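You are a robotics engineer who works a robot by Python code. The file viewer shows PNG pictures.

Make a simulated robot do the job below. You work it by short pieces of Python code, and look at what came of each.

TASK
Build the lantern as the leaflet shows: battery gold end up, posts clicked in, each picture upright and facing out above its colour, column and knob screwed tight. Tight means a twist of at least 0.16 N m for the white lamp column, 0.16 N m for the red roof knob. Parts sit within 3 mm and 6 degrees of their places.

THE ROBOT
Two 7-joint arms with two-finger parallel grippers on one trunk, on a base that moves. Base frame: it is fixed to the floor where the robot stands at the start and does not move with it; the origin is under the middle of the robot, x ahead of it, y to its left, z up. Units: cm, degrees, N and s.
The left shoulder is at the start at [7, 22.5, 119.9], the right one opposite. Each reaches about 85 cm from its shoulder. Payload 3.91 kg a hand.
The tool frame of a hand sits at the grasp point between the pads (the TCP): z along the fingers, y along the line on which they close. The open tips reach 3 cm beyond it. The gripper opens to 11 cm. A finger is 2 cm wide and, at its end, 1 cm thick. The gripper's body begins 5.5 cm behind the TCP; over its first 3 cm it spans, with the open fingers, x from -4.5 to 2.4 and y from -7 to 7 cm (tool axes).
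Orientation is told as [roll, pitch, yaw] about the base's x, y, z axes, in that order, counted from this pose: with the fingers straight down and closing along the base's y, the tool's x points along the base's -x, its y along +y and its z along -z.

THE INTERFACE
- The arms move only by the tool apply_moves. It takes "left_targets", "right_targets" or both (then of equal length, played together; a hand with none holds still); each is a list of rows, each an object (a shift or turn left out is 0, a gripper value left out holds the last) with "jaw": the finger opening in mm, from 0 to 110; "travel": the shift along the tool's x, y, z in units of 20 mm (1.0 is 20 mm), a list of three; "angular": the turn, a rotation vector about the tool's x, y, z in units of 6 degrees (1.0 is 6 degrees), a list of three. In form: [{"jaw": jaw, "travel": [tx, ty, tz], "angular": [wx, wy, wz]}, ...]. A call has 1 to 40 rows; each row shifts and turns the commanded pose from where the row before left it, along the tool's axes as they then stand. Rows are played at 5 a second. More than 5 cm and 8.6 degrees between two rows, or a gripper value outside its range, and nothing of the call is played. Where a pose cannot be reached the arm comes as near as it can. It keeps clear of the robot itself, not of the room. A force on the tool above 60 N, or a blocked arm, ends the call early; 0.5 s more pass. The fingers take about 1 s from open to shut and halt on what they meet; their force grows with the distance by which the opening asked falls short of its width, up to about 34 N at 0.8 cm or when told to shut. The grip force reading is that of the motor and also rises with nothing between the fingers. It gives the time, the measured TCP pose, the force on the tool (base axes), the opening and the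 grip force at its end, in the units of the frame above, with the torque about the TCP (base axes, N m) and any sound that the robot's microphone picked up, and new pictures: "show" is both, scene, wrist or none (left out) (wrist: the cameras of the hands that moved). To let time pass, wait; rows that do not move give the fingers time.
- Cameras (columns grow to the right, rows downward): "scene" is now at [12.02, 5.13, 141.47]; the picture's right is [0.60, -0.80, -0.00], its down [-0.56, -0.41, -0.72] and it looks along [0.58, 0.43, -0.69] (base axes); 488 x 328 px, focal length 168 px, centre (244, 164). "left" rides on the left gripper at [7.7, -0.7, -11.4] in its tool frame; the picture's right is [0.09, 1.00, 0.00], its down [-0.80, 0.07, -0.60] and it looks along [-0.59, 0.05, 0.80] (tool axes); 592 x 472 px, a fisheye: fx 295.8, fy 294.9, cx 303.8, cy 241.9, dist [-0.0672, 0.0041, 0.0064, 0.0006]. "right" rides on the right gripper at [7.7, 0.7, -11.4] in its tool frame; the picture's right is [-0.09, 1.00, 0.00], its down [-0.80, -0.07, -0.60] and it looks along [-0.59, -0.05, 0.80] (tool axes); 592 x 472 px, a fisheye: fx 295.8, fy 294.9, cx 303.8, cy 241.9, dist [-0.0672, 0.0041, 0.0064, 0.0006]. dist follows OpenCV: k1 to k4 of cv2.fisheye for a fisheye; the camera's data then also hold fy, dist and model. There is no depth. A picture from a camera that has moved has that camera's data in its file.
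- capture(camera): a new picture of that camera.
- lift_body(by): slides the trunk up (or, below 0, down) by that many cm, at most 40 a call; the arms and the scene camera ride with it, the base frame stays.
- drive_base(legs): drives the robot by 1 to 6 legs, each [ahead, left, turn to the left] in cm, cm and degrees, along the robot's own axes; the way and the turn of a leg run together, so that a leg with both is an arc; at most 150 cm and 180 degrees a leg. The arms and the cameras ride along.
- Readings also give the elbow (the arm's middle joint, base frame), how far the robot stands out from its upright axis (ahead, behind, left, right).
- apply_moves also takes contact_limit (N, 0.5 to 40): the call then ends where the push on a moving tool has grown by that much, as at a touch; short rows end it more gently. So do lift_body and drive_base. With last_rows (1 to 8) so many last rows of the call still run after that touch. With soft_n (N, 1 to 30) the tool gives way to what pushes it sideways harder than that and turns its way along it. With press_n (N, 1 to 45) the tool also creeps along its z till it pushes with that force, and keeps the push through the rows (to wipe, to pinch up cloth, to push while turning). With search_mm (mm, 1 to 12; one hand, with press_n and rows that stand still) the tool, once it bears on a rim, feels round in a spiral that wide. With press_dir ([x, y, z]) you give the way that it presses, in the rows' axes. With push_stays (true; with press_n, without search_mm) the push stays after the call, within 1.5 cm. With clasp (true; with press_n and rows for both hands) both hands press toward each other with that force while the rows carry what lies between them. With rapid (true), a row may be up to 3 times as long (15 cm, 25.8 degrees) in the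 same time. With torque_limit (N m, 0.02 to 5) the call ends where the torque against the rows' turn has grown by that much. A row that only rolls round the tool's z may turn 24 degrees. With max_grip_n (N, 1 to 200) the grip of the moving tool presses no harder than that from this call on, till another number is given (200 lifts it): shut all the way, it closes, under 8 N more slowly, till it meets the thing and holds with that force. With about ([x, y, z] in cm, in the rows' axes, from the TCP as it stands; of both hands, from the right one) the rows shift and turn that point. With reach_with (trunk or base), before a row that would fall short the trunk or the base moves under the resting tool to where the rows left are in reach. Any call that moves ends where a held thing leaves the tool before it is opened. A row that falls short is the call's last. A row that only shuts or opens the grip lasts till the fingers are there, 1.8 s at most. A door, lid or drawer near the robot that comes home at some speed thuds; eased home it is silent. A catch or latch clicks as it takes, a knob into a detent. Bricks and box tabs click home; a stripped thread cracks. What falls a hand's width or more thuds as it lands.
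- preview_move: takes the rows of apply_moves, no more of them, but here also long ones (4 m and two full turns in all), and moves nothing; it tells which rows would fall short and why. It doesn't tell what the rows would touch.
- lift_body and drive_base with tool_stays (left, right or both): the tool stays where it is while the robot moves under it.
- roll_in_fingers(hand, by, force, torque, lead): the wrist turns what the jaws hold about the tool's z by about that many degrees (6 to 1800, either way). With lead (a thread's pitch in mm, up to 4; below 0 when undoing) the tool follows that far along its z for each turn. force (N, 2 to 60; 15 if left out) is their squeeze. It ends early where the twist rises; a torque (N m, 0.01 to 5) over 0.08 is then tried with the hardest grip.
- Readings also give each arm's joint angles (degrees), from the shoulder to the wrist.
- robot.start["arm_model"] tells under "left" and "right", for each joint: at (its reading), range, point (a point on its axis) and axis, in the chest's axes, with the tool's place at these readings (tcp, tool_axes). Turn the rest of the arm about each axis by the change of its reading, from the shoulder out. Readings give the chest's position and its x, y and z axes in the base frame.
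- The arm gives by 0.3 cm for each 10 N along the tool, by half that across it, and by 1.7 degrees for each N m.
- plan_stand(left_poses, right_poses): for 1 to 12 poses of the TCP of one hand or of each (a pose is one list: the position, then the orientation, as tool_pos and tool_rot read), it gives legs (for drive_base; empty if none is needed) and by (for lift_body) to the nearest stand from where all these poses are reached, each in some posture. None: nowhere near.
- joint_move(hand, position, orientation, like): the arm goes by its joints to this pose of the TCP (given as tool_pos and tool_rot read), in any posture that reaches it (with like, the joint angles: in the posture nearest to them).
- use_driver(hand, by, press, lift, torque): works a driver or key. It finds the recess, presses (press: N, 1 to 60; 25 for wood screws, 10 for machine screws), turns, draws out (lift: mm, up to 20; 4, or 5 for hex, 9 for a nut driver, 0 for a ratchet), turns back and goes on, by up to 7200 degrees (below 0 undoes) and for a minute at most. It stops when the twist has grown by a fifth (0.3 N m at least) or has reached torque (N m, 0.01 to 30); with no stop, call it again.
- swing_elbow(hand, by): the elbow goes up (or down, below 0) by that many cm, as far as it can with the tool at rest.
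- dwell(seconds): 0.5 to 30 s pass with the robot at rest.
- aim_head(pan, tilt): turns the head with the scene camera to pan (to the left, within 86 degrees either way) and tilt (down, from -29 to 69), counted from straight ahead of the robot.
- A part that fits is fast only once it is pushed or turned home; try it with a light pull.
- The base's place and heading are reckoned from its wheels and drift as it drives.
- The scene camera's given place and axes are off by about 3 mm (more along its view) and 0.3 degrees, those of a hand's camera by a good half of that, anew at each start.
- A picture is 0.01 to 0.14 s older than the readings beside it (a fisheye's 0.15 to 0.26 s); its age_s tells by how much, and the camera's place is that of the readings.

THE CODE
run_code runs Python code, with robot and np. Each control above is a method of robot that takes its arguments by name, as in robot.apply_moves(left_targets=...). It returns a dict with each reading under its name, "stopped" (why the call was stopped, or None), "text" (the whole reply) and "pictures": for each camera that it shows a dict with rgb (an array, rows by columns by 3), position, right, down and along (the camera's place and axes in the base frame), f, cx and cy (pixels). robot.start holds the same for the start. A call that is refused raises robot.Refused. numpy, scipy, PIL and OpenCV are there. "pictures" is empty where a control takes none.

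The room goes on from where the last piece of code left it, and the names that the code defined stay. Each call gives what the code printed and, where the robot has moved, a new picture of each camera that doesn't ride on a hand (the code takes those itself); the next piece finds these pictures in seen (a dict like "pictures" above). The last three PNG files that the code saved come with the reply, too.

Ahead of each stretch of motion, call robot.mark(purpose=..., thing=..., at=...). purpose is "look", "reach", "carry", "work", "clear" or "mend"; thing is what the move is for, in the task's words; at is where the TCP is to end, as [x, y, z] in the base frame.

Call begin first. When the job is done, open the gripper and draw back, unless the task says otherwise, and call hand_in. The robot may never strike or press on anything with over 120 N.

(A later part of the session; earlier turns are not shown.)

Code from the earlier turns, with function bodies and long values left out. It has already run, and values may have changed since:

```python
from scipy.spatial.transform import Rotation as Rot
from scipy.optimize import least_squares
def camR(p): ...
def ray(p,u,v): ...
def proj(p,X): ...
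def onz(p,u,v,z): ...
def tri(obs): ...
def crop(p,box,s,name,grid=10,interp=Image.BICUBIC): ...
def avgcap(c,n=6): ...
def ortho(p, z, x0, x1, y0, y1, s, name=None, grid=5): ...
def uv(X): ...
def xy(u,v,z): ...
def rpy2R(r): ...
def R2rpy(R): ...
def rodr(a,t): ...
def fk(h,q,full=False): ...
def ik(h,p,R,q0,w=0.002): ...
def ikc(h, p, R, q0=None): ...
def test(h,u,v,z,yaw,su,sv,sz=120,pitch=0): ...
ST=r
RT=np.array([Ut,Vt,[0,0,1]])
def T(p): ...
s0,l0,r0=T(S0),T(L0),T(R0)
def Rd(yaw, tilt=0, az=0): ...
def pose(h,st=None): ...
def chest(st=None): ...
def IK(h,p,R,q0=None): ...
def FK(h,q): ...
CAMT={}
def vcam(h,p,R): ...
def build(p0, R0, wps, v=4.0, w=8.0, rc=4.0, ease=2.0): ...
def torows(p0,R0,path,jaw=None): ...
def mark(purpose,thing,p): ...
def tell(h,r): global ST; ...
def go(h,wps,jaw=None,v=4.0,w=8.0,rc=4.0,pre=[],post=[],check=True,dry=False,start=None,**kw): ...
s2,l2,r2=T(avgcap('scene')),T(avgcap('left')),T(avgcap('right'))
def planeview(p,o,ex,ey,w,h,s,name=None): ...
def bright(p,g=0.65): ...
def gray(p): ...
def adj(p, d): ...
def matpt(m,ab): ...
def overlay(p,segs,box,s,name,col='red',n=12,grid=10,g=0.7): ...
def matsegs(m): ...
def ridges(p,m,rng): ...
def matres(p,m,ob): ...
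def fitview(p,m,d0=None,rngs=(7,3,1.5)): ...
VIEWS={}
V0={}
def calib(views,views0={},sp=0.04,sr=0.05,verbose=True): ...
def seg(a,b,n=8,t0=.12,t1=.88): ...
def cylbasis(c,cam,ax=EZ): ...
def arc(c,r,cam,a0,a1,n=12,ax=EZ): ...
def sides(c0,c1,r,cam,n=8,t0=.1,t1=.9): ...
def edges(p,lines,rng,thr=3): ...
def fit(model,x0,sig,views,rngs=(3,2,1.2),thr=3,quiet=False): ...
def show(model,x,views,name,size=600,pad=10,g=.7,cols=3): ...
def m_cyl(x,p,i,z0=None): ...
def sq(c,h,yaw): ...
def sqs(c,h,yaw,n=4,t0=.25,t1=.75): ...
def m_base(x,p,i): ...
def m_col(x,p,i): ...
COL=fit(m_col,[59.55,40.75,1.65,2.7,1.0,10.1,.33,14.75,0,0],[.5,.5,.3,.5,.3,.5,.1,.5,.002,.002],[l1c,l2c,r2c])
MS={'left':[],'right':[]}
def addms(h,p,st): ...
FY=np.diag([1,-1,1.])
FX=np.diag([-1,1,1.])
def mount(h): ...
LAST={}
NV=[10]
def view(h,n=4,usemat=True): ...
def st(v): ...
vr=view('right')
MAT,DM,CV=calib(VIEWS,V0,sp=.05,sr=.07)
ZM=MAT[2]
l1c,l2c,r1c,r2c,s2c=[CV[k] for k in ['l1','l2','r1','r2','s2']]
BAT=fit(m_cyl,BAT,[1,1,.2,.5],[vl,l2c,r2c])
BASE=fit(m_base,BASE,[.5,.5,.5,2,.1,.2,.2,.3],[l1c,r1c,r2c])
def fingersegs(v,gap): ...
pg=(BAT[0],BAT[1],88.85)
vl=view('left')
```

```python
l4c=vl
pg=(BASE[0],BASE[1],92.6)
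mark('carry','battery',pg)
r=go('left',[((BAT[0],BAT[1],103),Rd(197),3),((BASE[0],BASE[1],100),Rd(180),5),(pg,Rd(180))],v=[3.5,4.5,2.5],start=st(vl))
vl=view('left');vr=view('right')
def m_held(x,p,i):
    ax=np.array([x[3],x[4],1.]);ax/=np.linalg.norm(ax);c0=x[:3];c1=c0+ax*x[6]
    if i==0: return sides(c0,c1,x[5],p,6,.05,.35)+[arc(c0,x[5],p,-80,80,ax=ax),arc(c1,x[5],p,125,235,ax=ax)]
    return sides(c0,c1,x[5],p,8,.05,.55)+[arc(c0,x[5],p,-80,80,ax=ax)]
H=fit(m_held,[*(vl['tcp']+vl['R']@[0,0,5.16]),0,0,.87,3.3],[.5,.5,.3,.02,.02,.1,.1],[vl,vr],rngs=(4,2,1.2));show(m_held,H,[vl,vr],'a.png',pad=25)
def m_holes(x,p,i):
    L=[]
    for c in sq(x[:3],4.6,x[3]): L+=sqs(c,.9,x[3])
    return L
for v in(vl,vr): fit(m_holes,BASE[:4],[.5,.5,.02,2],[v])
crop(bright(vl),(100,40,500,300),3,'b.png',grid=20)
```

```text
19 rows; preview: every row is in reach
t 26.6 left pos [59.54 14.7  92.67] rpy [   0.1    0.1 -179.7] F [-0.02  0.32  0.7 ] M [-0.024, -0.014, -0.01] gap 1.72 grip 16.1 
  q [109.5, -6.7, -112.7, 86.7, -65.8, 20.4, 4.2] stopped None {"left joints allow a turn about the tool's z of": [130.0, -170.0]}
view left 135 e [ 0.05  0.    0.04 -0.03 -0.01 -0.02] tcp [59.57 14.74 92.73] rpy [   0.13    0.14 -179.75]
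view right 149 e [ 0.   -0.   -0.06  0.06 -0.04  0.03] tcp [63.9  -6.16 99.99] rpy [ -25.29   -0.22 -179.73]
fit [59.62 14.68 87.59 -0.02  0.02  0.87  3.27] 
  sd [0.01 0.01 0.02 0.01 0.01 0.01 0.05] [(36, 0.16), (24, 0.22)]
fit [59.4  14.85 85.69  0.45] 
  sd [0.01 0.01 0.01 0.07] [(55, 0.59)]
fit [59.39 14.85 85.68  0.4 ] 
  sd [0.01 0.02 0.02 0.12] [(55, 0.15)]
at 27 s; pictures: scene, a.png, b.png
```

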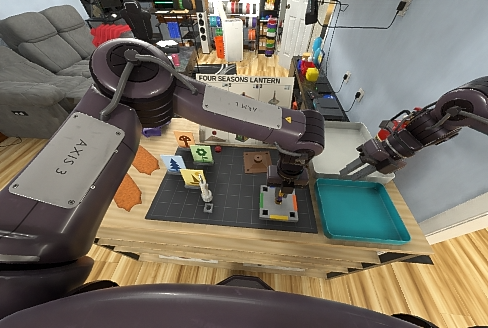

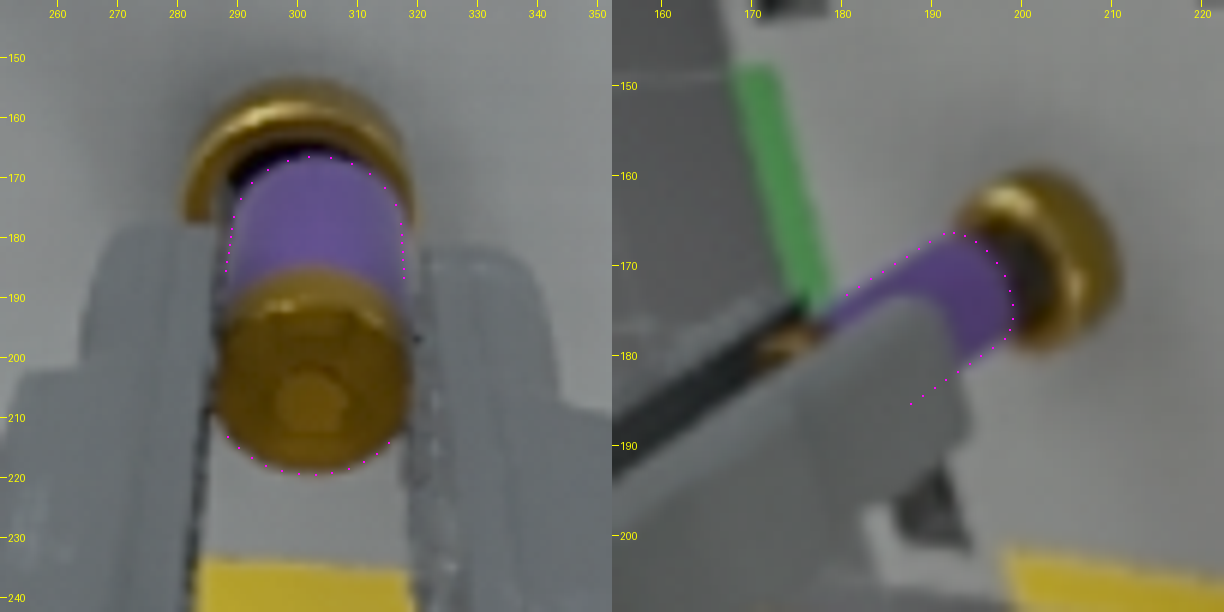

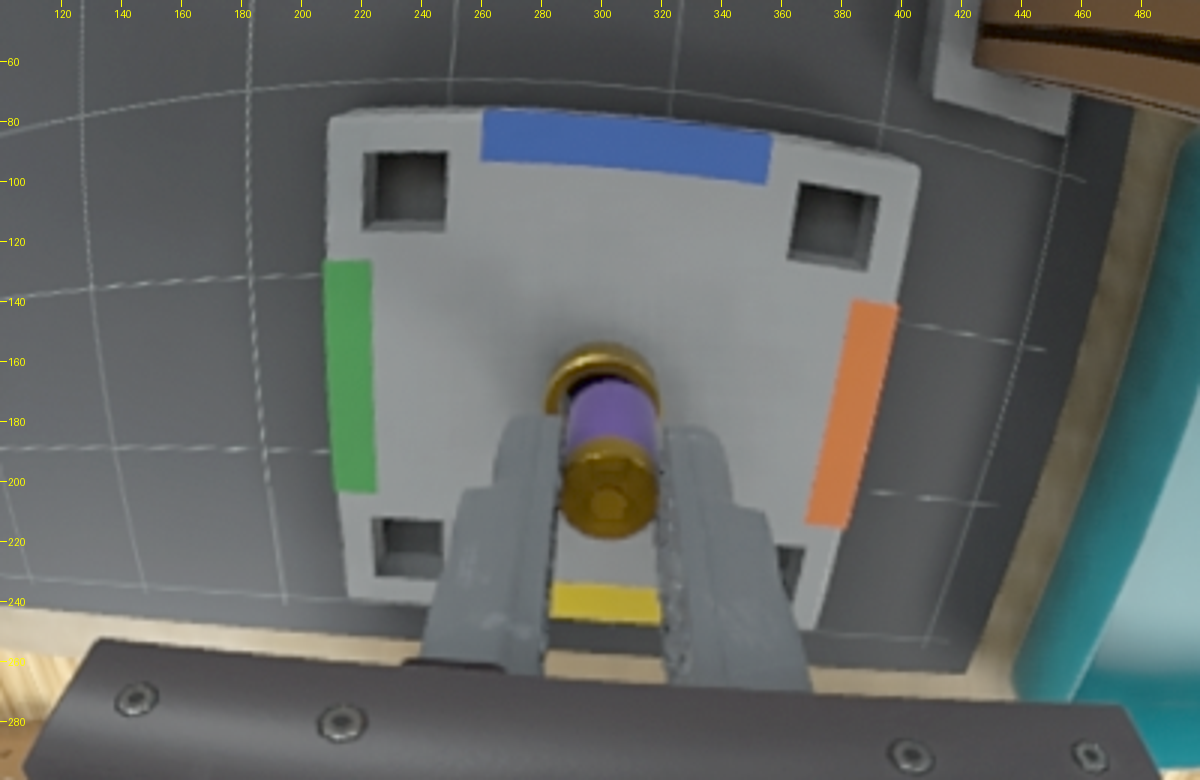

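```python
l5c=vl
p=vl['tcp']+[-.2,.15,0]
mark('carry','battery',(p[0],p[1],89.55))
r=go('left',[((p[0],p[1],92.2),vl['R'],.2),((p[0],p[1],89.5),vl['R'])],v=.35,start=st(vl),contact_limit=4,post=[{},{}])
vl=view('left');vr=view('right')
crop(bright(vl),(230,120,380,250),5,'a.png');crop(bright(vr),(150,110,270,230),6,'b.png')
```

```text
14 rows; preview: every row is in reach
t 29.6 left pos [59.34 14.89 89.92] rpy [   0.1    0.1 -179.7] F [-0.44 -0.09 -0.8 ] M [0.056, 0.017, -0.01] gap 1.72 grip 16.3 
  q [106.2, -7.3, -114.8, 86.2, -63.9, 17.5, 4.3] stopped stopped in row 12 (left hand): the force on the tool changed by as much as was asked; the commanded pose now lies on the row's line, as far along as the tool got {"left joints allow a turn about the tool's z of": [120.0, -170.0], 'stopped in row 12 (left hand)': "the force on the tool changed by as much as was asked; the commanded pose now lies on the row's line, as far along as the tool got"}
view left 114 e [-0.02  0.01 -0.01  0.03 -0.05 -0.03] tcp [59.38 14.89 89.82] rpy [   0.06    0.05 -179.77]
view right 142 e [ 0.02 -0.02 -0.06  0.08 -0.04  0.05] tcp [63.91 -6.16 99.97] rpy [ -25.27   -0.22 -179.75]
at 30 s; pictures: scene, a.png, b.png
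```

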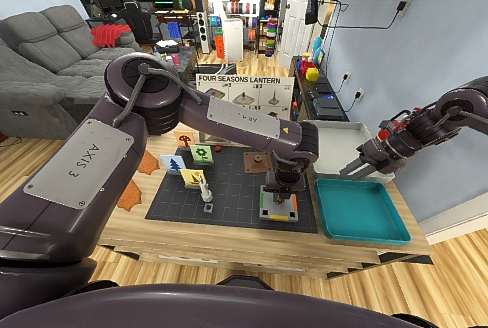

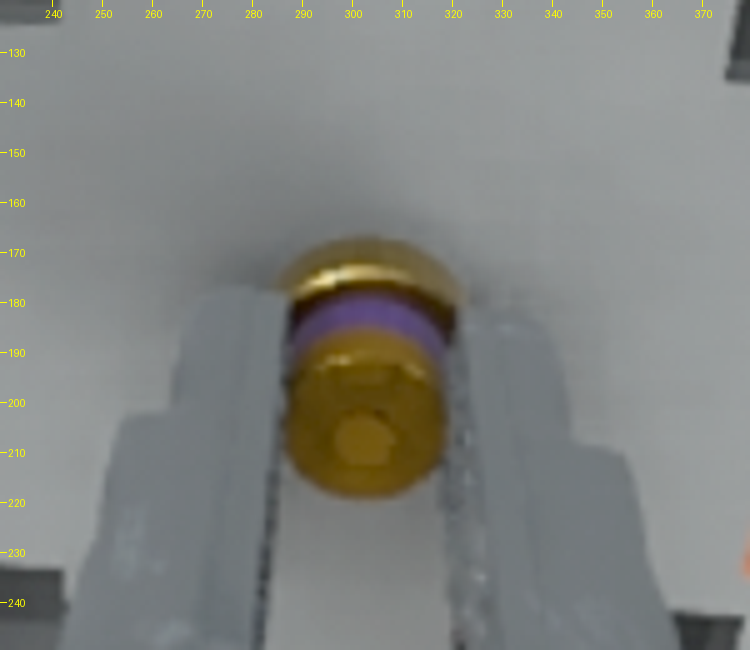

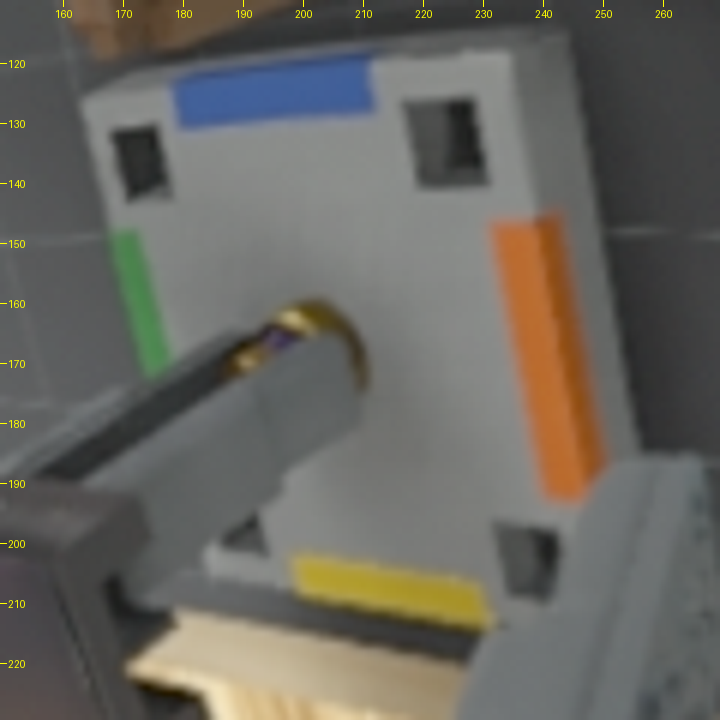

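```python
COL=fit(m_col,COL,[.5,.5,.3,.5,.3,.5,.1,.5,.002,.002],[l1c,l2c,r2c])
p=vl['tcp'];pg=(COL[0],COL[1],100)
mark('reach','white lamp column',pg)
r=go('left',[((p[0],p[1],101),Rd(180),6),((COL[0],COL[1],105),Rd(235),3),(pg,Rd(235))],v=[3.5,4.2,2.5],jaw=44,pre=[{'jaw':44}],start=st(vl))
vl=view('left');vr=view('right')
crop(bright(vl),(100,40,500,300),3,'a.png',grid=20);crop(bright(vr),(150,110,270,230),6,'b.png')
B1=fit(m_holes,BASE[:4],[.5,.5,.02,2],[vr])
```

```text
fit [59.51 40.82  1.78  2.98  1.12 10.05  0.4  14.71  0.    0.  ] 
  sd [0.01 0.01 0.01 0.02 0.01 0.02 0.01 0.02 0.   0.  ] [(92, 0.2), (90, 0.28), (89, 0.29)]
15 rows; preview: every row is in reach
t 33.6 left pos [59.34 40.94 99.63] rpy [   0.2   -0.2 -125. ] F [-0.78 -0.62  0.8 ] M [0.034, 0.012, -0.01] gap 4.42 grip 0.0 
  q [127.5, 40.1, -122.2, 118.7, -70.5, 21.2, 39.4] stopped None {"left joints allow a turn about the tool's z of": [220.0, -130.0]}
view left 208 e [ 0.02  0.14 -0.25 -0.06  0.05 -0.03] tcp [59.41 40.89 99.9 ] rpy [   0.33   -0.17 -124.93]
view right 165 e [ 0.03 -0.03 -0.07  0.06 -0.03  0.05] tcp [63.9  -6.15 99.99] rpy [ -25.23   -0.21 -179.74]
fit [59.39 14.85 85.68  0.35] 
  sd [0.01 0.02 0.02 0.11] [(62, 0.12)]
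at 34 s; pictures: scene, a.png, b.png
```

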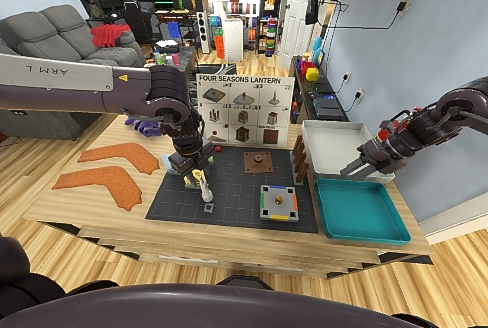

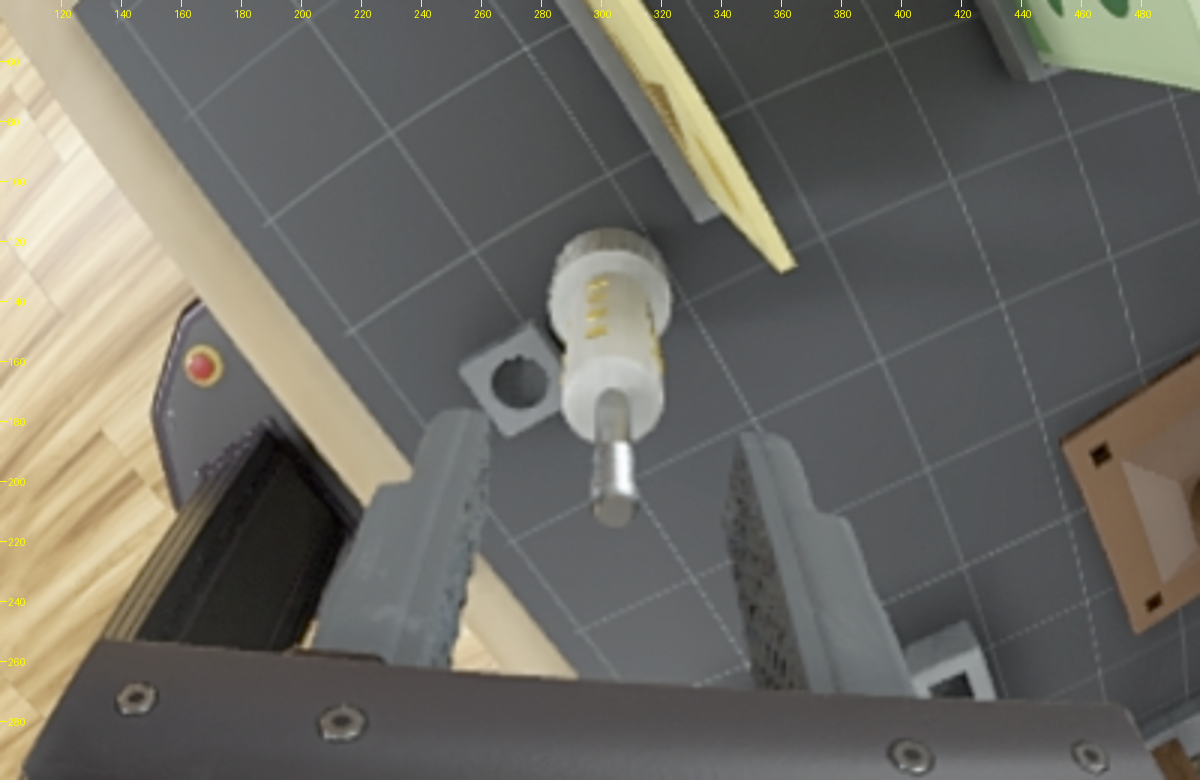

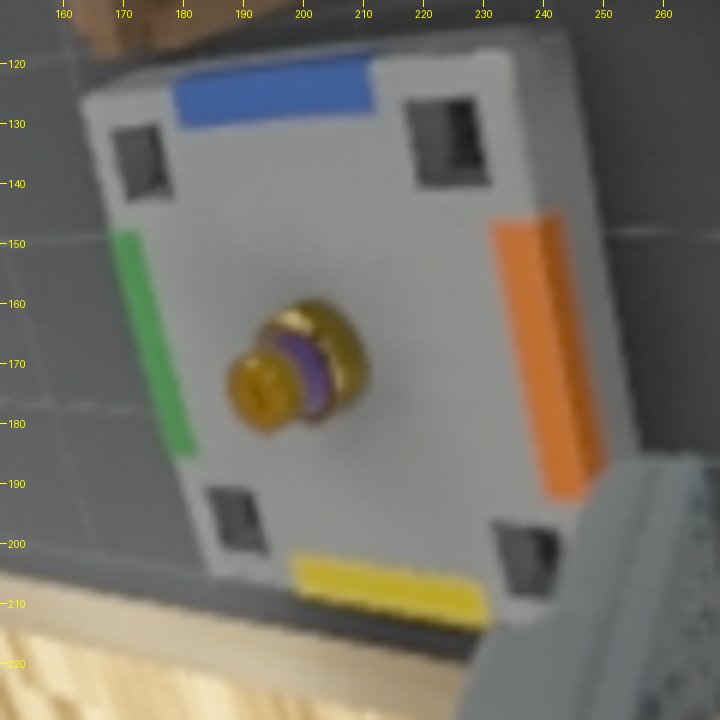

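```python
for i in range(5):
    p=T(robot.capture(camera='left')['pictures']['left']);d,ob,e=fitview(p,MAT,DM['left'],rngs=(3,1.5));print(p['age_s'],p['position'],d-DM['left'],len(ob),round(e,2))
for k in list(VIEWS):
    c,p,ob=VIEWS[k];d,ob,e=fitview(p,MAT,DM[c],rngs=(3,1.5));print(k,p['position'],'world shift',camR(p)@(d-DM[c])[:3],camR(p)@(d-DM[c])[3:],len(ob),round(e,2))
C1=fit(m_col,COL,[.5,.5,.03,.05,.03,.05,.03,.05,.002,.002],[vl]);show(m_col,C1,[vl],'a.png')
```

```text
0.227 [ 63.19  47.67 111.04] [ 0.05  0.14 -0.28 -0.09 -0.01 -0.07] 206 0.13
0.227 [ 63.19  47.67 111.04] [ 0.05  0.13 -0.28 -0.11 -0.01 -0.07] 207 0.14
0.227 [ 63.19  47.67 111.04] [ 0.05  0.13 -0.29 -0.12 -0.01 -0.07] 205 0.14
0.227 [ 63.19  47.67 111.04] [ 0.05  0.13 -0.29 -0.11 -0.01 -0.07] 207 0.14
0.227 [ 63.19  47.67 111.04] [ 0.05  0.13 -0.29 -0.11 -0.01 -0.07] 205 0.14
l1 [ 42.9   62.49 124.05] world shift [ 0.07 -0.01  0.05] [-0.09  0.02  0.04] 157 0.18
l2 [ 63.08  61.27 118.31] world shift [-0.05 -0.01 -0.06] [ 0.03 -0.09  0.07] 191 0.14
r1 [ 40.17  25.57 117.39] world shift [-0.12  0.12 -0.17] [-0.07 -0.24 -0.02] 158 0.17
r2 [ 71.7  -11.6  110.01] world shift [-0.02  0.06  0.11] [-0.04 -0.02  0.05] 167 0.11
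s1 [ 30.16  25.32 140.59] world shift [0.16 0.17 0.11] [-0.13  0.18 -0.03] 88 0.19
s2 [ 30.26  25.07 140.48] world shift [0.06 0.04 0.04] [-0.05  0.07  0.04] 167 0.21
l11 [ 63.08  61.27 118.31] world shift [-0.05  0.   -0.06] [ 0.01 -0.09  0.08] 192 0.15
l12 [ 87.45  57.05 110.49] world shift [ 0.01 -0.15  0.07] [ 0.08  0.04 -0.07] 98 0.11
r13 [ 71.65 -11.6  109.99] world shift [ 0.02 -0.01  0.1 ] [-0.06 -0.09 -0.07] 162 0.12
l14 [ 87.56  56.99 100.23] world shift [-0.08  0.21  0.02] [-0.05 -0.02 -0.13] 54 0.07
l15 [ 67.28  15.56 104.23] world shift [-0.02 -0.06 -0.04] [0.05 0.03 0.  ] 134 0.1
l16 [ 67.1   15.62 101.27] world shift [-0.03  0.01  0.01] [ 0.09 -0.1  -0.01] 114 0.09
l17 [ 63.19  47.67 111.04] world shift [0.07 0.03 0.31] [-0.07  0.09  0.05] 208 0.14
fit [59.51 40.82  1.78  2.98  1.1  10.08  0.35 14.7  -0.    0.  ] 
  sd [0.01 0.02 0.01 0.04 0.01 0.04 0.01 0.03 0.   0.  ] [(92, 0.39)]
at 34 s; pictures: a.png
```

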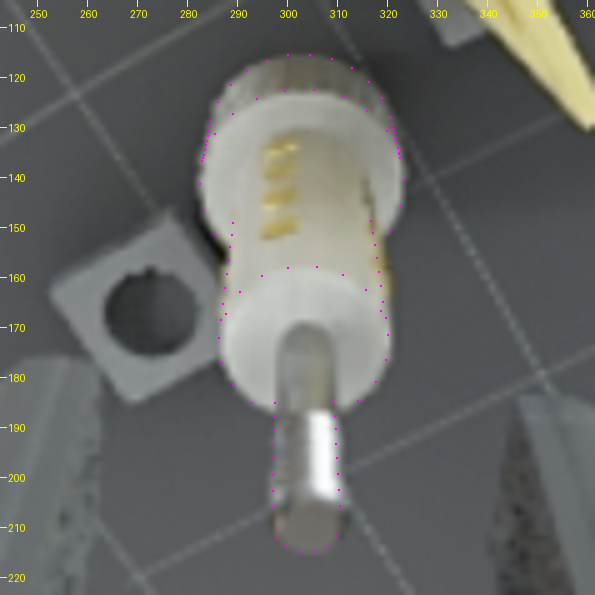

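```python
VIEWS.pop('l17');VIEWS.pop('l11')
pg=(COL[0],COL[1],93.85)
mark('reach','white lamp column',pg)
r=go('left',[(pg,Rd(235))],v=1.8,jaw=38,start=(np.array([59.38,40.91,99.7]),vl['R']),post=[{},{'jaw':0}],max_grip_n=200)
vl=view('left');vr=view('right')
def m_colh(x,p,i):
    # x: foot centre, lean
    ax=np.array([x[3],x[4],1.]);ax/=np.linalg.norm(ax);c=lambda z:x[:3]+ax*z
    if i==0: return [arc(c(0),1.77,p,-70,70,ax=ax),arc(c(3),1.77,p,-70,70,ax=ax),arc(c(10.05),1.1,p,135,225,6,ax=ax)]+sides(c(10.05),c(12.3),.32,p,5,.3,.9)+sides(c(12.5),c(13.6),.35,p,3)
    return [arc(c(0),1.77,p,-75,75,ax=ax),arc(c(3),1.77,p,-100,100,ax=ax)]+sides(c(0),c(3),1.77,p)+sides(c(4),c(6.5),1.1,p)
H=fit(m_colh,[COL[0],COL[1],ZM,0,0],[.5,.5,.05,.02,.02],[vl,vr]);show(m_colh,H,[vl,vr],'a.png',pad=25)
print('foot in tool',vl['R'].T@(H[:3]-vl['tcp']))
```

```text
8 rows; preview: every row is in reach
t 36.4 left pos [59.49 40.83 94.02] rpy [  -0.2    0.2 -125. ] F [ 0.33 -0.71 -0.4 ] M [0.005, -0.022, 0.03] gap 2.09 grip 33.9 
  q [120.7, 37.7, -125.8, 117.1, -65.4, 14.0, 39.9] stopped None {'left_mean force': [0.05, -0.02, 0.21], 'right_mean force': [-0.12, -0.09, -0.17], "left joints allow a turn about the tool's z of": [220.0, -130.0]}
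view left 178 e [-0.07 -0.01  0.05  0.   -0.06 -0.04] tcp [59.58 40.8  94.  ] rpy [  -0.32    0.18 -125.02]
view right 169 e [ 0.   -0.01 -0.05  0.06 -0.04  0.03] tcp [ 63.89  -6.15 100.  ] rpy [ -25.26   -0.22 -179.74]
fit [59.54 40.84 83.71 -0.   -0.01] 
  sd [0.01 0.01 0.02 0.   0.  ] [(38, 0.3), (56, 0.28)]
foot in tool [-0.03 -0.01 10.29]
at 36 s; pictures: scene, a.png
```

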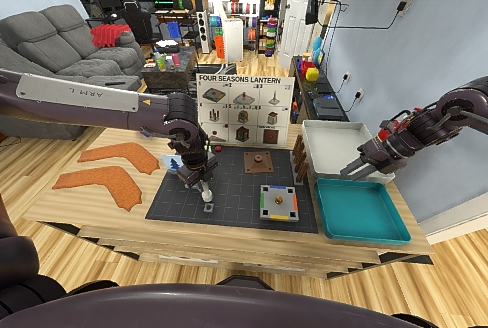

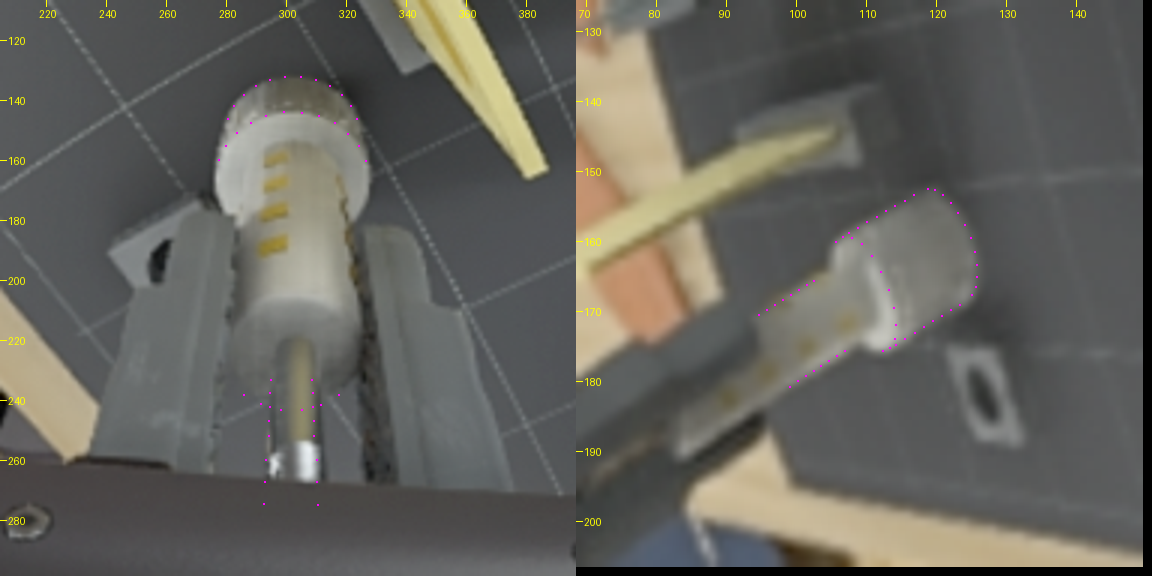

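```python
l6c=vl
pg=(BASE[0],BASE[1],99.1)
mark('carry','white lamp column',pg)
p=vl['tcp']
r=go('left',[((p[0],p[1],101.5),Rd(235),4),((BASE[0],BASE[1],102),Rd(300),3),(pg,Rd(300))],v=[3,4,1.5],start=st(vl),post=[{},{}])
vl=view('left');vr=view('right')
def m_colh(x,p,i):
    ax=np.array([x[3],x[4],1.]);ax/=np.linalg.norm(ax);c=lambda z:x[:3]+ax*z
    if i==0: return [arc(c(0),1.77,p,-70,70,ax=ax),arc(c(3),1.77,p,-70,70,ax=ax),arc(c(10.0),1.08,p,-50,50,8,ax=ax)]+sides(c(10.05),c(12.3),.32,p,5,.3,.9)
    return [arc(c(0),1.77,p,-75,75,ax=ax),arc(c(3),1.77,p,-100,100,ax=ax)]+sides(c(0),c(3),1.77,p)+sides(c(4),c(6.5),1.1,p)
np.set_printoptions(precision=3)
H=fit(m_colh,[*(vl['tcp']+vl['R']@[0,0,10.3]),0,0],[.5,.5,.1,.02,.02],[vl,vr]);show(m_colh,H,[vl,vr],'a.png',pad=25)
print('foot in tool',vl['R'].T@(H[:3]-vl['tcp']))
for v in(vl,vr): fit(m_holes,BASE[:4],[.5,.5,.02,2],[v])
```

```text
17 rows; preview: every row is in reach
t 39.9 left pos [59.39 14.87 99.15] rpy [ -0.1  -0.4 -60.4] F [-0.58  0.56 -0.4 ] M [0.01, 0.039, -0.01] gap 2.09 grip 34.2 
  q [117.5, -4.6, -109.1, 88.9, -68.5, 27.4, 124.0] stopped None {'left_mean force': [0.01, 0.09, -0.58], 'right_mean force': [0.51, -0.28, 0.32], "left joints allow a turn about the tool's z of": [140.0, -50.0]}
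view left 155 e [-0.04  0.08  0.02 -0.06 -0.   -0.1 ] tcp [59.43 14.88 99.22] rpy [ -0.12  -0.47 -60.33]
view right 173 e [-0.01 -0.01 -0.04  0.07 -0.03  0.03] tcp [63.87 -6.15 99.99] rpy [ -25.26   -0.2  -179.74]
fit [59.431 14.754 88.958  0.002  0.001] 
  sd [0.01  0.011 0.015 0.002 0.002] [(35, 0.41), (54, 0.32)]
foot in tool [-0.028 -0.04  10.266]
fit [59.391 14.871 85.692  0.374] 
  sd [0.008 0.009 0.017 0.072] [(53, 0.24)]
fit [59.392 14.85  85.681  0.39 ] 
  sd [0.014 0.024 0.018 0.117] [(58, 0.17)]
at 40 s; pictures: scene, a.png
```

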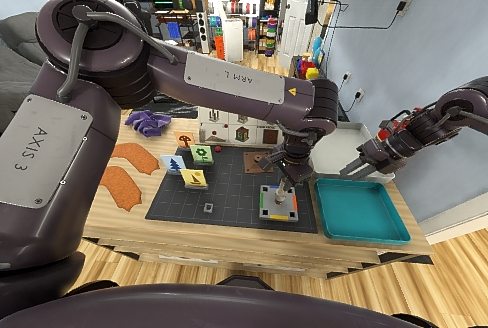

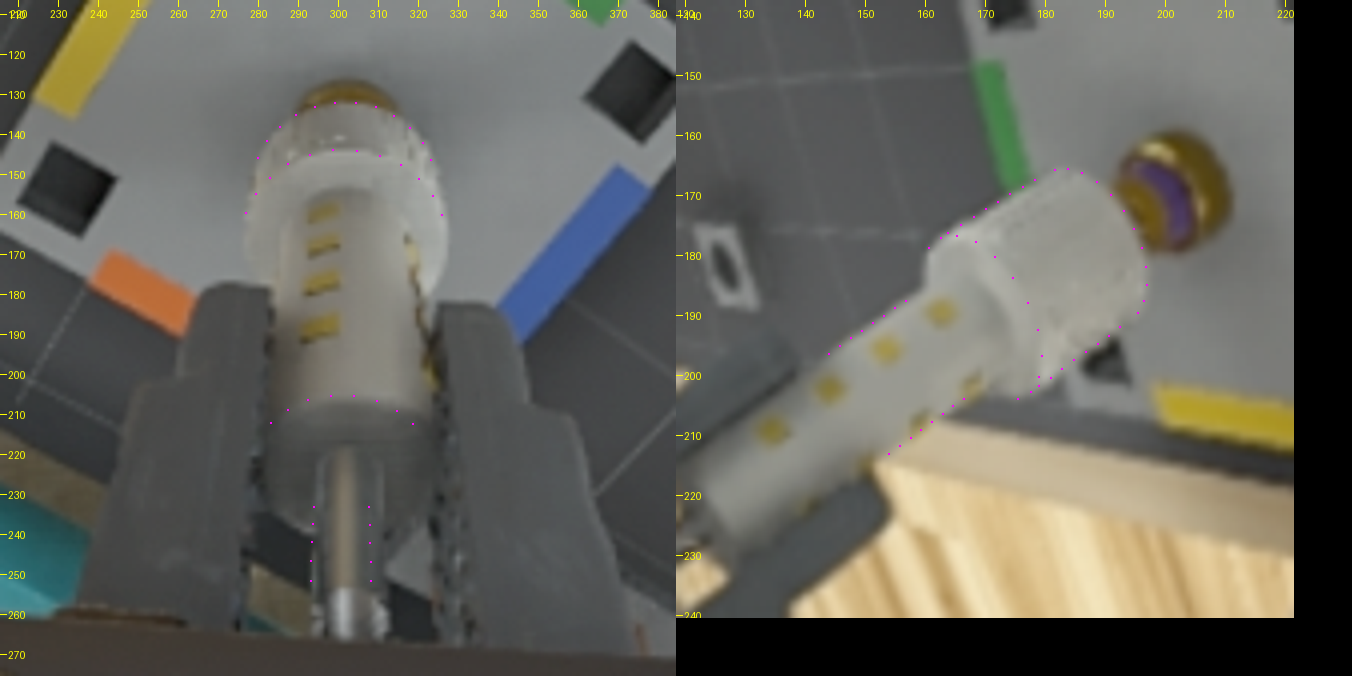

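```python
l7c=vl
FT=np.array([-.03,-.03,10.28]);Rg=Rd(300)
pg=np.array([59.39,14.86,0])-Rg@FT
mark('carry','white lamp column',(pg[0],pg[1],96.5))
r=go('left',[((pg[0],pg[1],98.7),Rg,.2),((pg[0],pg[1],96.0),Rg)],v=.3,start=st(vl),contact_limit=4)
vl=view('left');vr=view('right')
H=fit(m_colh,[*(vl['tcp']+vl['R']@FT),0,0],[.5,.5,.1,.02,.02],[vl,vr]);show(m_colh,H,[vl,vr],'a.png',pad=25)
print(robot.preview_move(left_targets=[{'angular':[0,0,2]}]*22)['text'])
```

```text
13 rows; preview: every row is in reach
t 43.0 left pos [59.361 14.819 96.38 ] rpy [  0.2   0.2 -59.9] F [-0.731 -0.431 -0.4  ] M [0.056, -0.025, 0.01] gap 2.09 grip 33.9 
  q [114.3, -5.8, -110.7, 88.2, -67.5, 24.6, 124.7] stopped stopped in row 13 (left hand): the force on the tool changed by as much as was asked; the commanded pose now lies on the row's line, as far along as the tool got {"left joints allow a turn about the tool's z of": [140.0, -50.0], 'stopped in row 13 (left hand)': "the force on the tool changed by as much as was asked; the commanded pose now lies on the row's line, as far along as the tool got"}
view left 149 e [-0.017  0.031 -0.055 -0.029 -0.049 -0.084] tcp [59.356 14.835 96.396] rpy [  0.11    0.229 -59.853]
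view right 169 e [ 0.018 -0.011 -0.055  0.103 -0.031  0.048] tcp [63.898 -6.171 99.978] rpy [ -25.238   -0.199 -179.756]
fit [59.353 14.873 86.152  0.005 -0.014] 
  sd [0.011 0.012 0.017 0.002 0.002] [(31, 0.47), (53, 0.37)]
every row is in reach
at 43 s; pictures: scene, a.png
```

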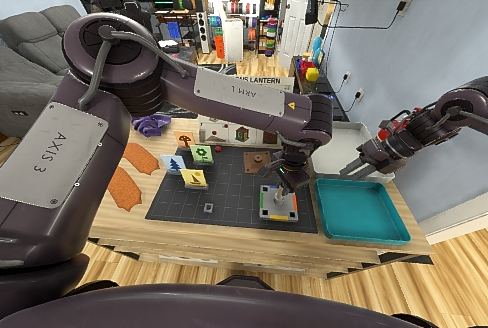

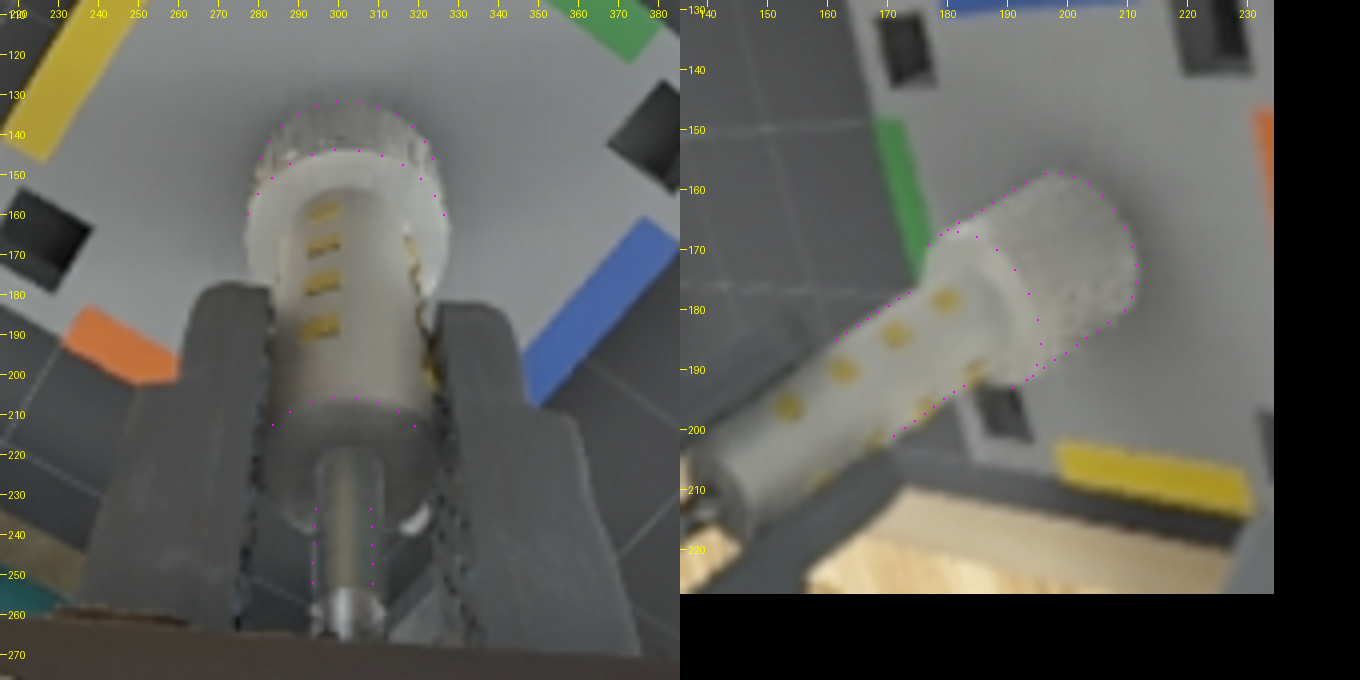

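```python
def rollrows(deg,step=16):
    n=int(np.ceil(abs(deg)/step))+1;w=np.ones(n);w[0]=w[-1]=.5
    return [{'angular':[0,0,float(deg*x/w.sum()/6)]} for x in w]
def mv(h,rows,**kw):
    r=robot.apply_moves(**{h+'_targets':rows},**kw);tell(h,r);return r
mark('work','white lamp column',vl['tcp']-[0,0,.2])
r=mv('left',rollrows(240,15),press_n=5,torque_limit=0.12)
vl=view('left');vr=view('right')
H=fit(m_colh,[59.38,14.86,85.95,0,0],[.5,.5,.2,.02,.02],[vl,vr]);show(m_colh,H,[vl,vr],'a.png',pad=25)
for v in(vl,vr): fit(m_holes,BASE[:4],[.5,.5,.02,2],[v])
```

```text
t 46.8 left pos [59.396 14.955 96.16 ] rpy [ 0.1  0.  82.3] F [-0.337  0.294 -0.4  ] M [-0.088, -0.06, -0.04] gap 2.09 grip 34.2 
  q [134.5, -15.4, -132.0, 94.4, -31.1, 38.6, -73.3] stopped stopped in row 17 (left hand): the arm was blocked (arm near the robot's body); the commanded pose is now the measured one {"left joints allow a turn about the tool's z of": [0.0, -270.0], 'stops so far': 1, 'stopped in row 17 (left hand)': "the arm was blocked (arm near the robot's body); the commanded pose is now the measured one"}
view left 94 e [ 0.06   0.011 -0.087  0.004 -0.117  0.152] tcp [59.394 14.857 96.292] rpy [ 0.081  0.129 82.166]
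view right 173 e [-0.011 -0.002 -0.058  0.094 -0.04   0.036] tcp [63.89  -6.151 99.999] rpy [ -25.253   -0.204 -179.751]
fit [59.323 14.853 86.039  0.005 -0.004] 
  sd [0.012 0.015 0.028 0.001 0.003] [(35, 0.53), (49, 0.47)]
fit [59.371 14.845 85.687  0.322] 
  sd [0.008 0.009 0.016 0.071] [(56, 0.4)]
fit [59.367 14.861 85.683  0.263] 
  sd [0.015 0.024 0.018 0.117] [(60, 0.13)]
at 47 s; pictures: scene, a.png
```

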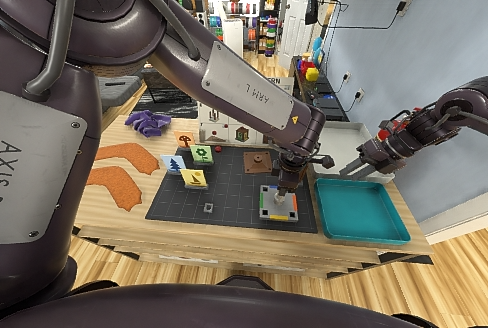

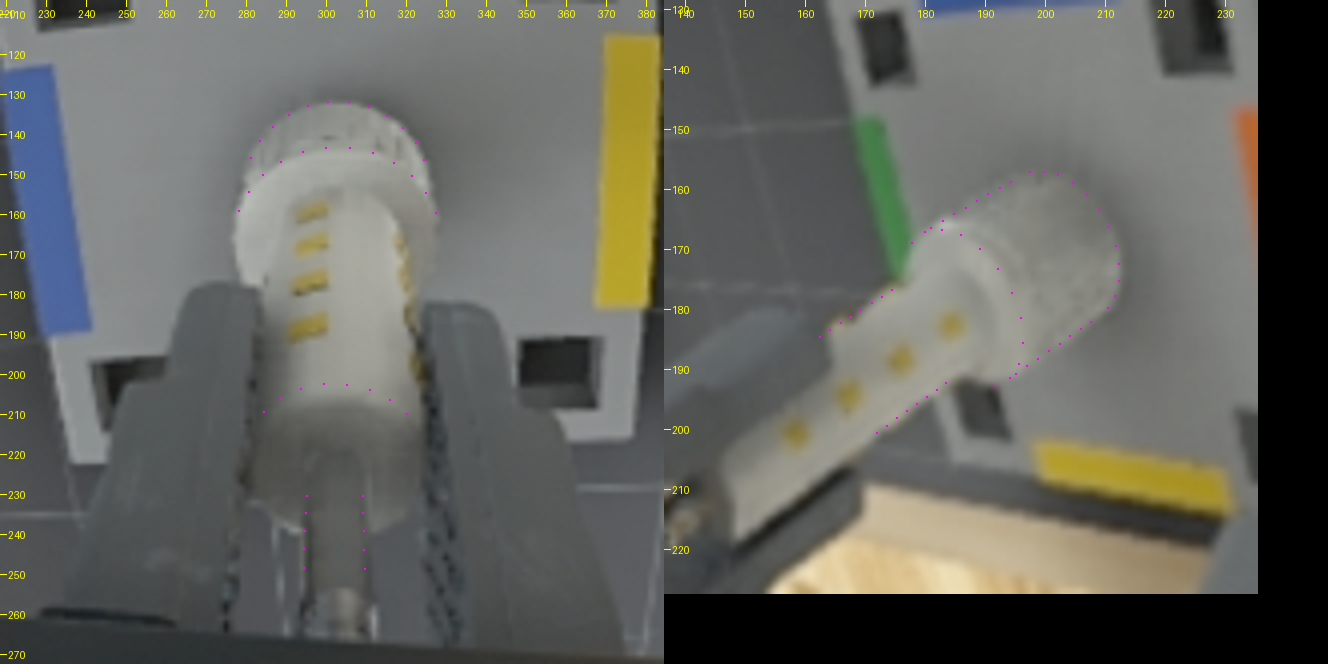

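```python
mark('work','white lamp column',vl['tcp'])
r=mv('left',[{'jaw':31}]+rollrows(-235,22))
print(r['left_elbow'],RT@np.array(r['left_elbow']),chest()[0])
vl=view('left');vr=view('right')
H=fit(m_colh,[59.38,14.86,85.95,0,0],[.5,.5,.2,.02,.02],[vl,vr]);show(m_colh,H,[vl,vr],'a.png',pad=25)
```

```text
t 50.3 left pos [59.367 14.683 96.29 ] rpy [ -0.1   0.  -42.4] F [-0.222 -0.459 -0.3  ] M [0.031, -0.039, 0.01] gap 3.1 grip 0.0 
  q [111.3, -5.2, -108.1, 87.1, -70.9, 22.0, 140.3] stopped None {"left joints allow a turn about the tool's z of": [160.0, -30.0], 'stops so far': 1}
[39.86, 53.91, 130.19] [ 52.088  42.213 130.19 ] [ 17.647  24.182 119.99 ]
view left 45 e [ 0.017  0.114  0.06  -0.094 -0.05   0.244] tcp [59.537 14.661 96.278] rpy [  0.134  -0.007 -42.534]
view right 166 e [-0.015  0.007 -0.063  0.078 -0.059  0.01 ] tcp [ 63.885  -6.161 100.023] rpy [ -25.277   -0.19  -179.736]
fit [59.385 14.698 86.177  0.011 -0.001] 
  sd [0.013 0.014 0.02  0.002 0.002] [(27, 0.48), (50, 0.41)]
at 50 s; pictures: scene, a.png
```

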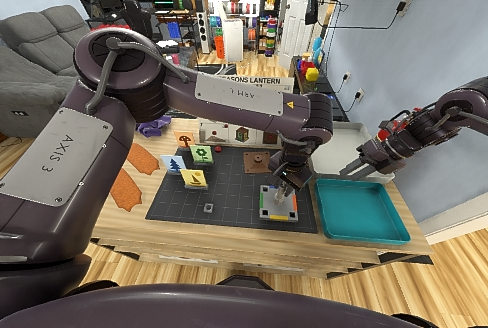

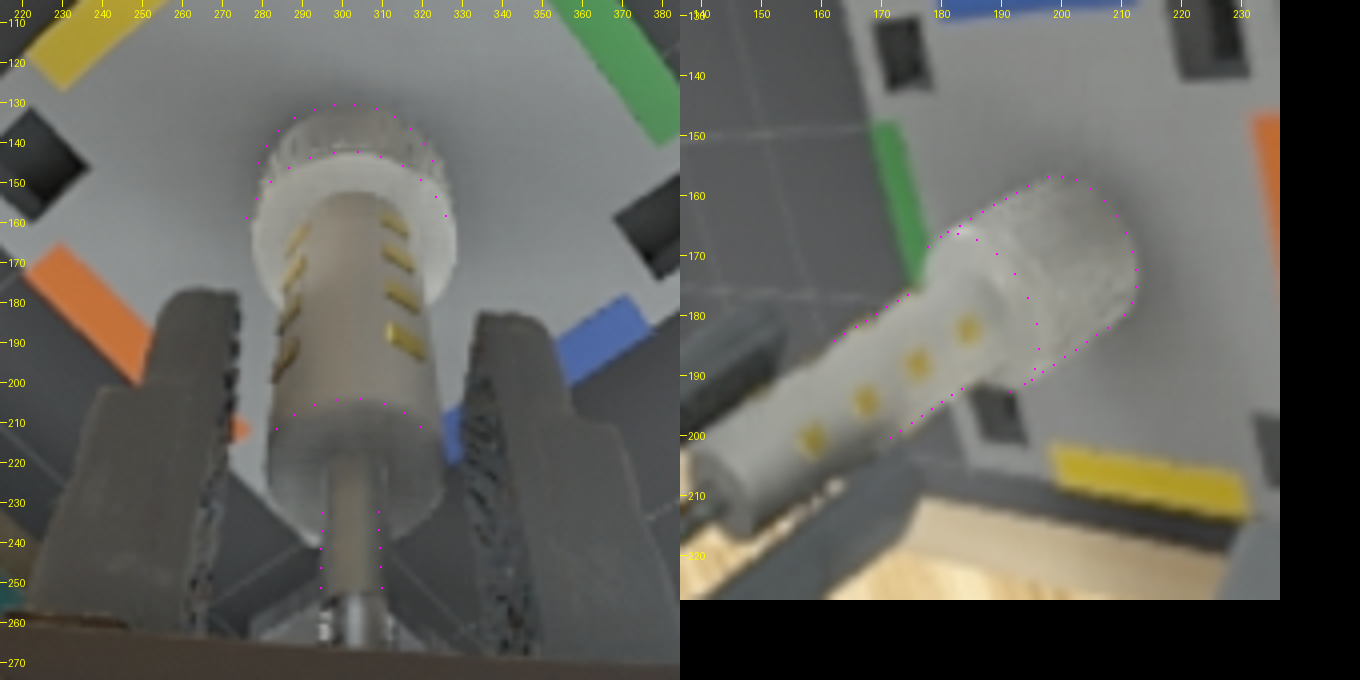

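```python
print(list(VIEWS));VIEWS.pop(list(VIEWS)[-1]);VIEWS.pop(list(VIEWS)[-1])
def shiftrow(h,d,**kw):
    p,R=pose(h);return dict(travel=[float(x) for x in R.T@np.array(d,float)/2],**kw)
mark('work','white lamp column',(59.38,14.85,96.1))
r=mv('left',[shiftrow('left',[0,.1,0]),{'jaw':0}]+rollrows(175,11)+[{},{}],press_n=6,torque_limit=0.12,max_grip_n=18)
vr=view('right');crop(bright(vr),(120,110,270,230),6,'b.png')
```

```text
['l1', 'l2', 'r1', 'r2', 's1', 's2', 'l12', 'r13', 'l14', 'l15', 'l16', 'l18', 'l19', 'l20', 'l21', 'l22']
t 55.9 left pos [59.377 14.918 95.88 ] rpy [  0.2  -0.2 142.6] F [0.003 0.412 4.3  ] M [-0.003, -0.051, 0.01] gap 2.14 grip 15.3 
  q [130.8, -13.7, -129.2, 93.2, -37.5, 36.9, -16.9] stopped None {'left_mean force': [-0.6, 0.07, 6.08], 'right_mean force': [0.22, 0.26, -0.07], "left joints allow a turn about the tool's z of": [10.0, -210.0], 'stops so far': 1}
view right 181 e [-0.012  0.007 -0.046  0.074 -0.046  0.028] tcp [ 63.852  -6.154 100.012] rpy [ -25.254   -0.203 -179.738]
at 56 s; pictures: scene, b.png
```

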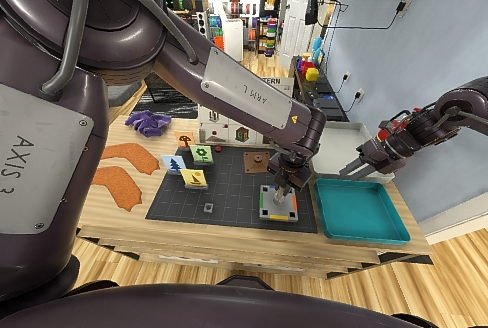

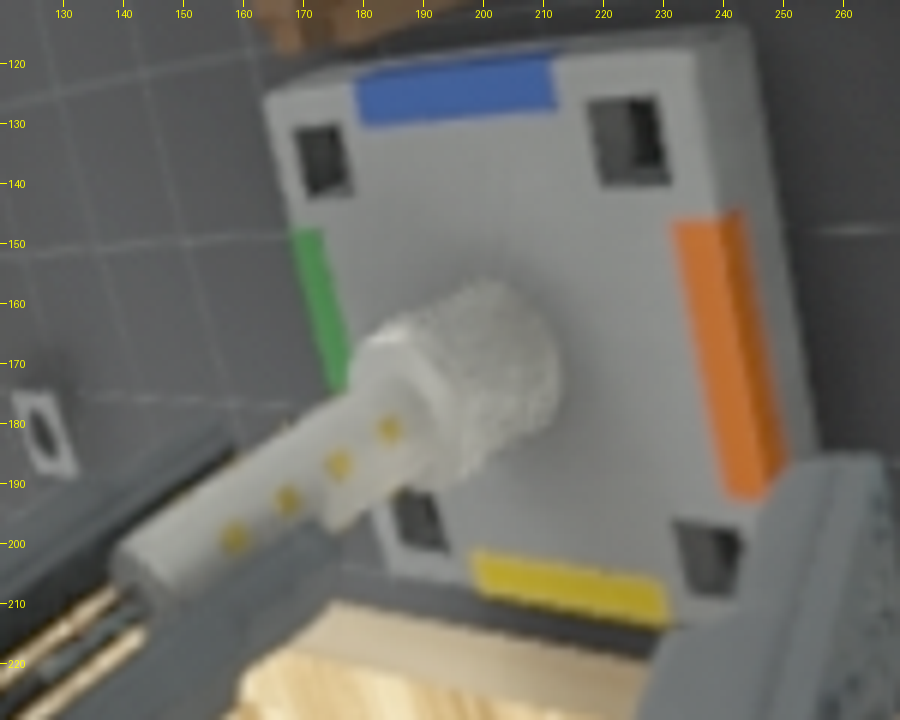

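```python
mark('work','white lamp column',(59.38,14.85,95.8))
r=mv('left',[{'jaw':31,'travel':[0,0,-.06]}]+rollrows(-175,22))
r=mv('left',[{'jaw':0}]+rollrows(175,9)+[{},{}],press_n=6,torque_limit=0.1,max_grip_n=18)
vr=view('right');crop(bright(vr),(120,110,270,230),6,'b.png')
B1=fit(m_holes,BASE[:4],[.5,.5,.02,2],[vr])
```

```text
t 58.8 left pos [59.327 14.766 95.72 ] rpy [ -0.3   0.3 -42.5] F [ 0.312 -0.391  0.3  ] M [0.005, 0.019, 0.01] gap 3.11 grip 0.1 
  q [110.3, -5.1, -108.1, 86.9, -70.9, 21.4, 139.8] stopped None {"left joints allow a turn about the tool's z of": [160.0, -30.0], 'stops so far': 1}
t 64.8 left pos [59.29  14.703 95.72 ] rpy [  0.1  -0.3 142.7] F [-1.03   1.609  7.3  ] M [-0.032, -0.002, 0.02] gap 2.11 grip 17.0 
  q [130.2, -13.8, -129.2, 92.9, -37.9, 36.5, -17.1] stopped None {'left_mean force': [-1.28, 0.57, 5.56], 'right_mean force': [0.03, 0.12, 0.32], "left joints allow a turn about the tool's z of": [10.0, -210.0], 'stops so far': 1}
view right 169 e [ 0.002 -0.012 -0.053  0.08  -0.033  0.032] tcp [ 63.846  -6.153 100.027] rpy [ -25.23    -0.178 -179.733]
fit [59.37  14.863 85.68   0.337] 
  sd [0.014 0.024 0.018 0.112] [(61, 0.15)]
at 65 s; pictures: scene, b.png
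```

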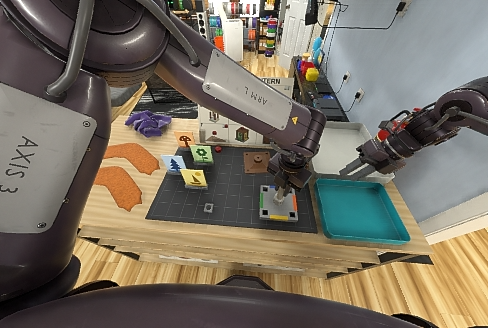

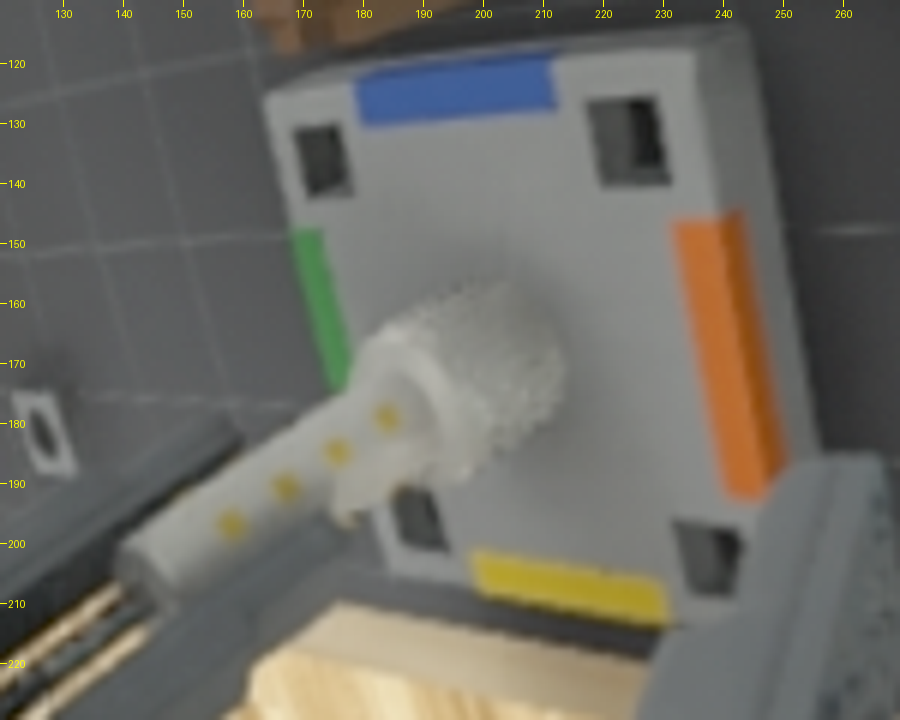

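```python
vl=view('left')
def m_colz(x,p,i):
    c=lambda z:np.array([x[0],x[1],x[2]+z])
    return [arc(c(0),1.77,p,-75,75),arc(c(3),1.77,p,-100,100),arc(c(10),1.08,p,-80,80)]+sides(c(0),c(3),1.77,p)+sides(c(4),c(9.5),1.1,p)[:1]
H=fit(m_colz,[59.37,14.86,85.8],[.02,.01,.3],[vr]);show(m_colz,H,[vr],'a.png',pad=15,size=1000)
crop(bright(vl),(200,90,400,280),5,'b.png')
```

```text
view left 190 e [ 0.006  0.009 -0.155  0.045  0.034 -0.091] tcp [59.374 14.876 95.669] rpy [  0.027  -0.091 142.799]
fit [59.375 14.858 85.904] 
  sd [0.011 0.01  0.024] [(51, 0.63)]
at 65 s; pictures: a.png, b.png
```

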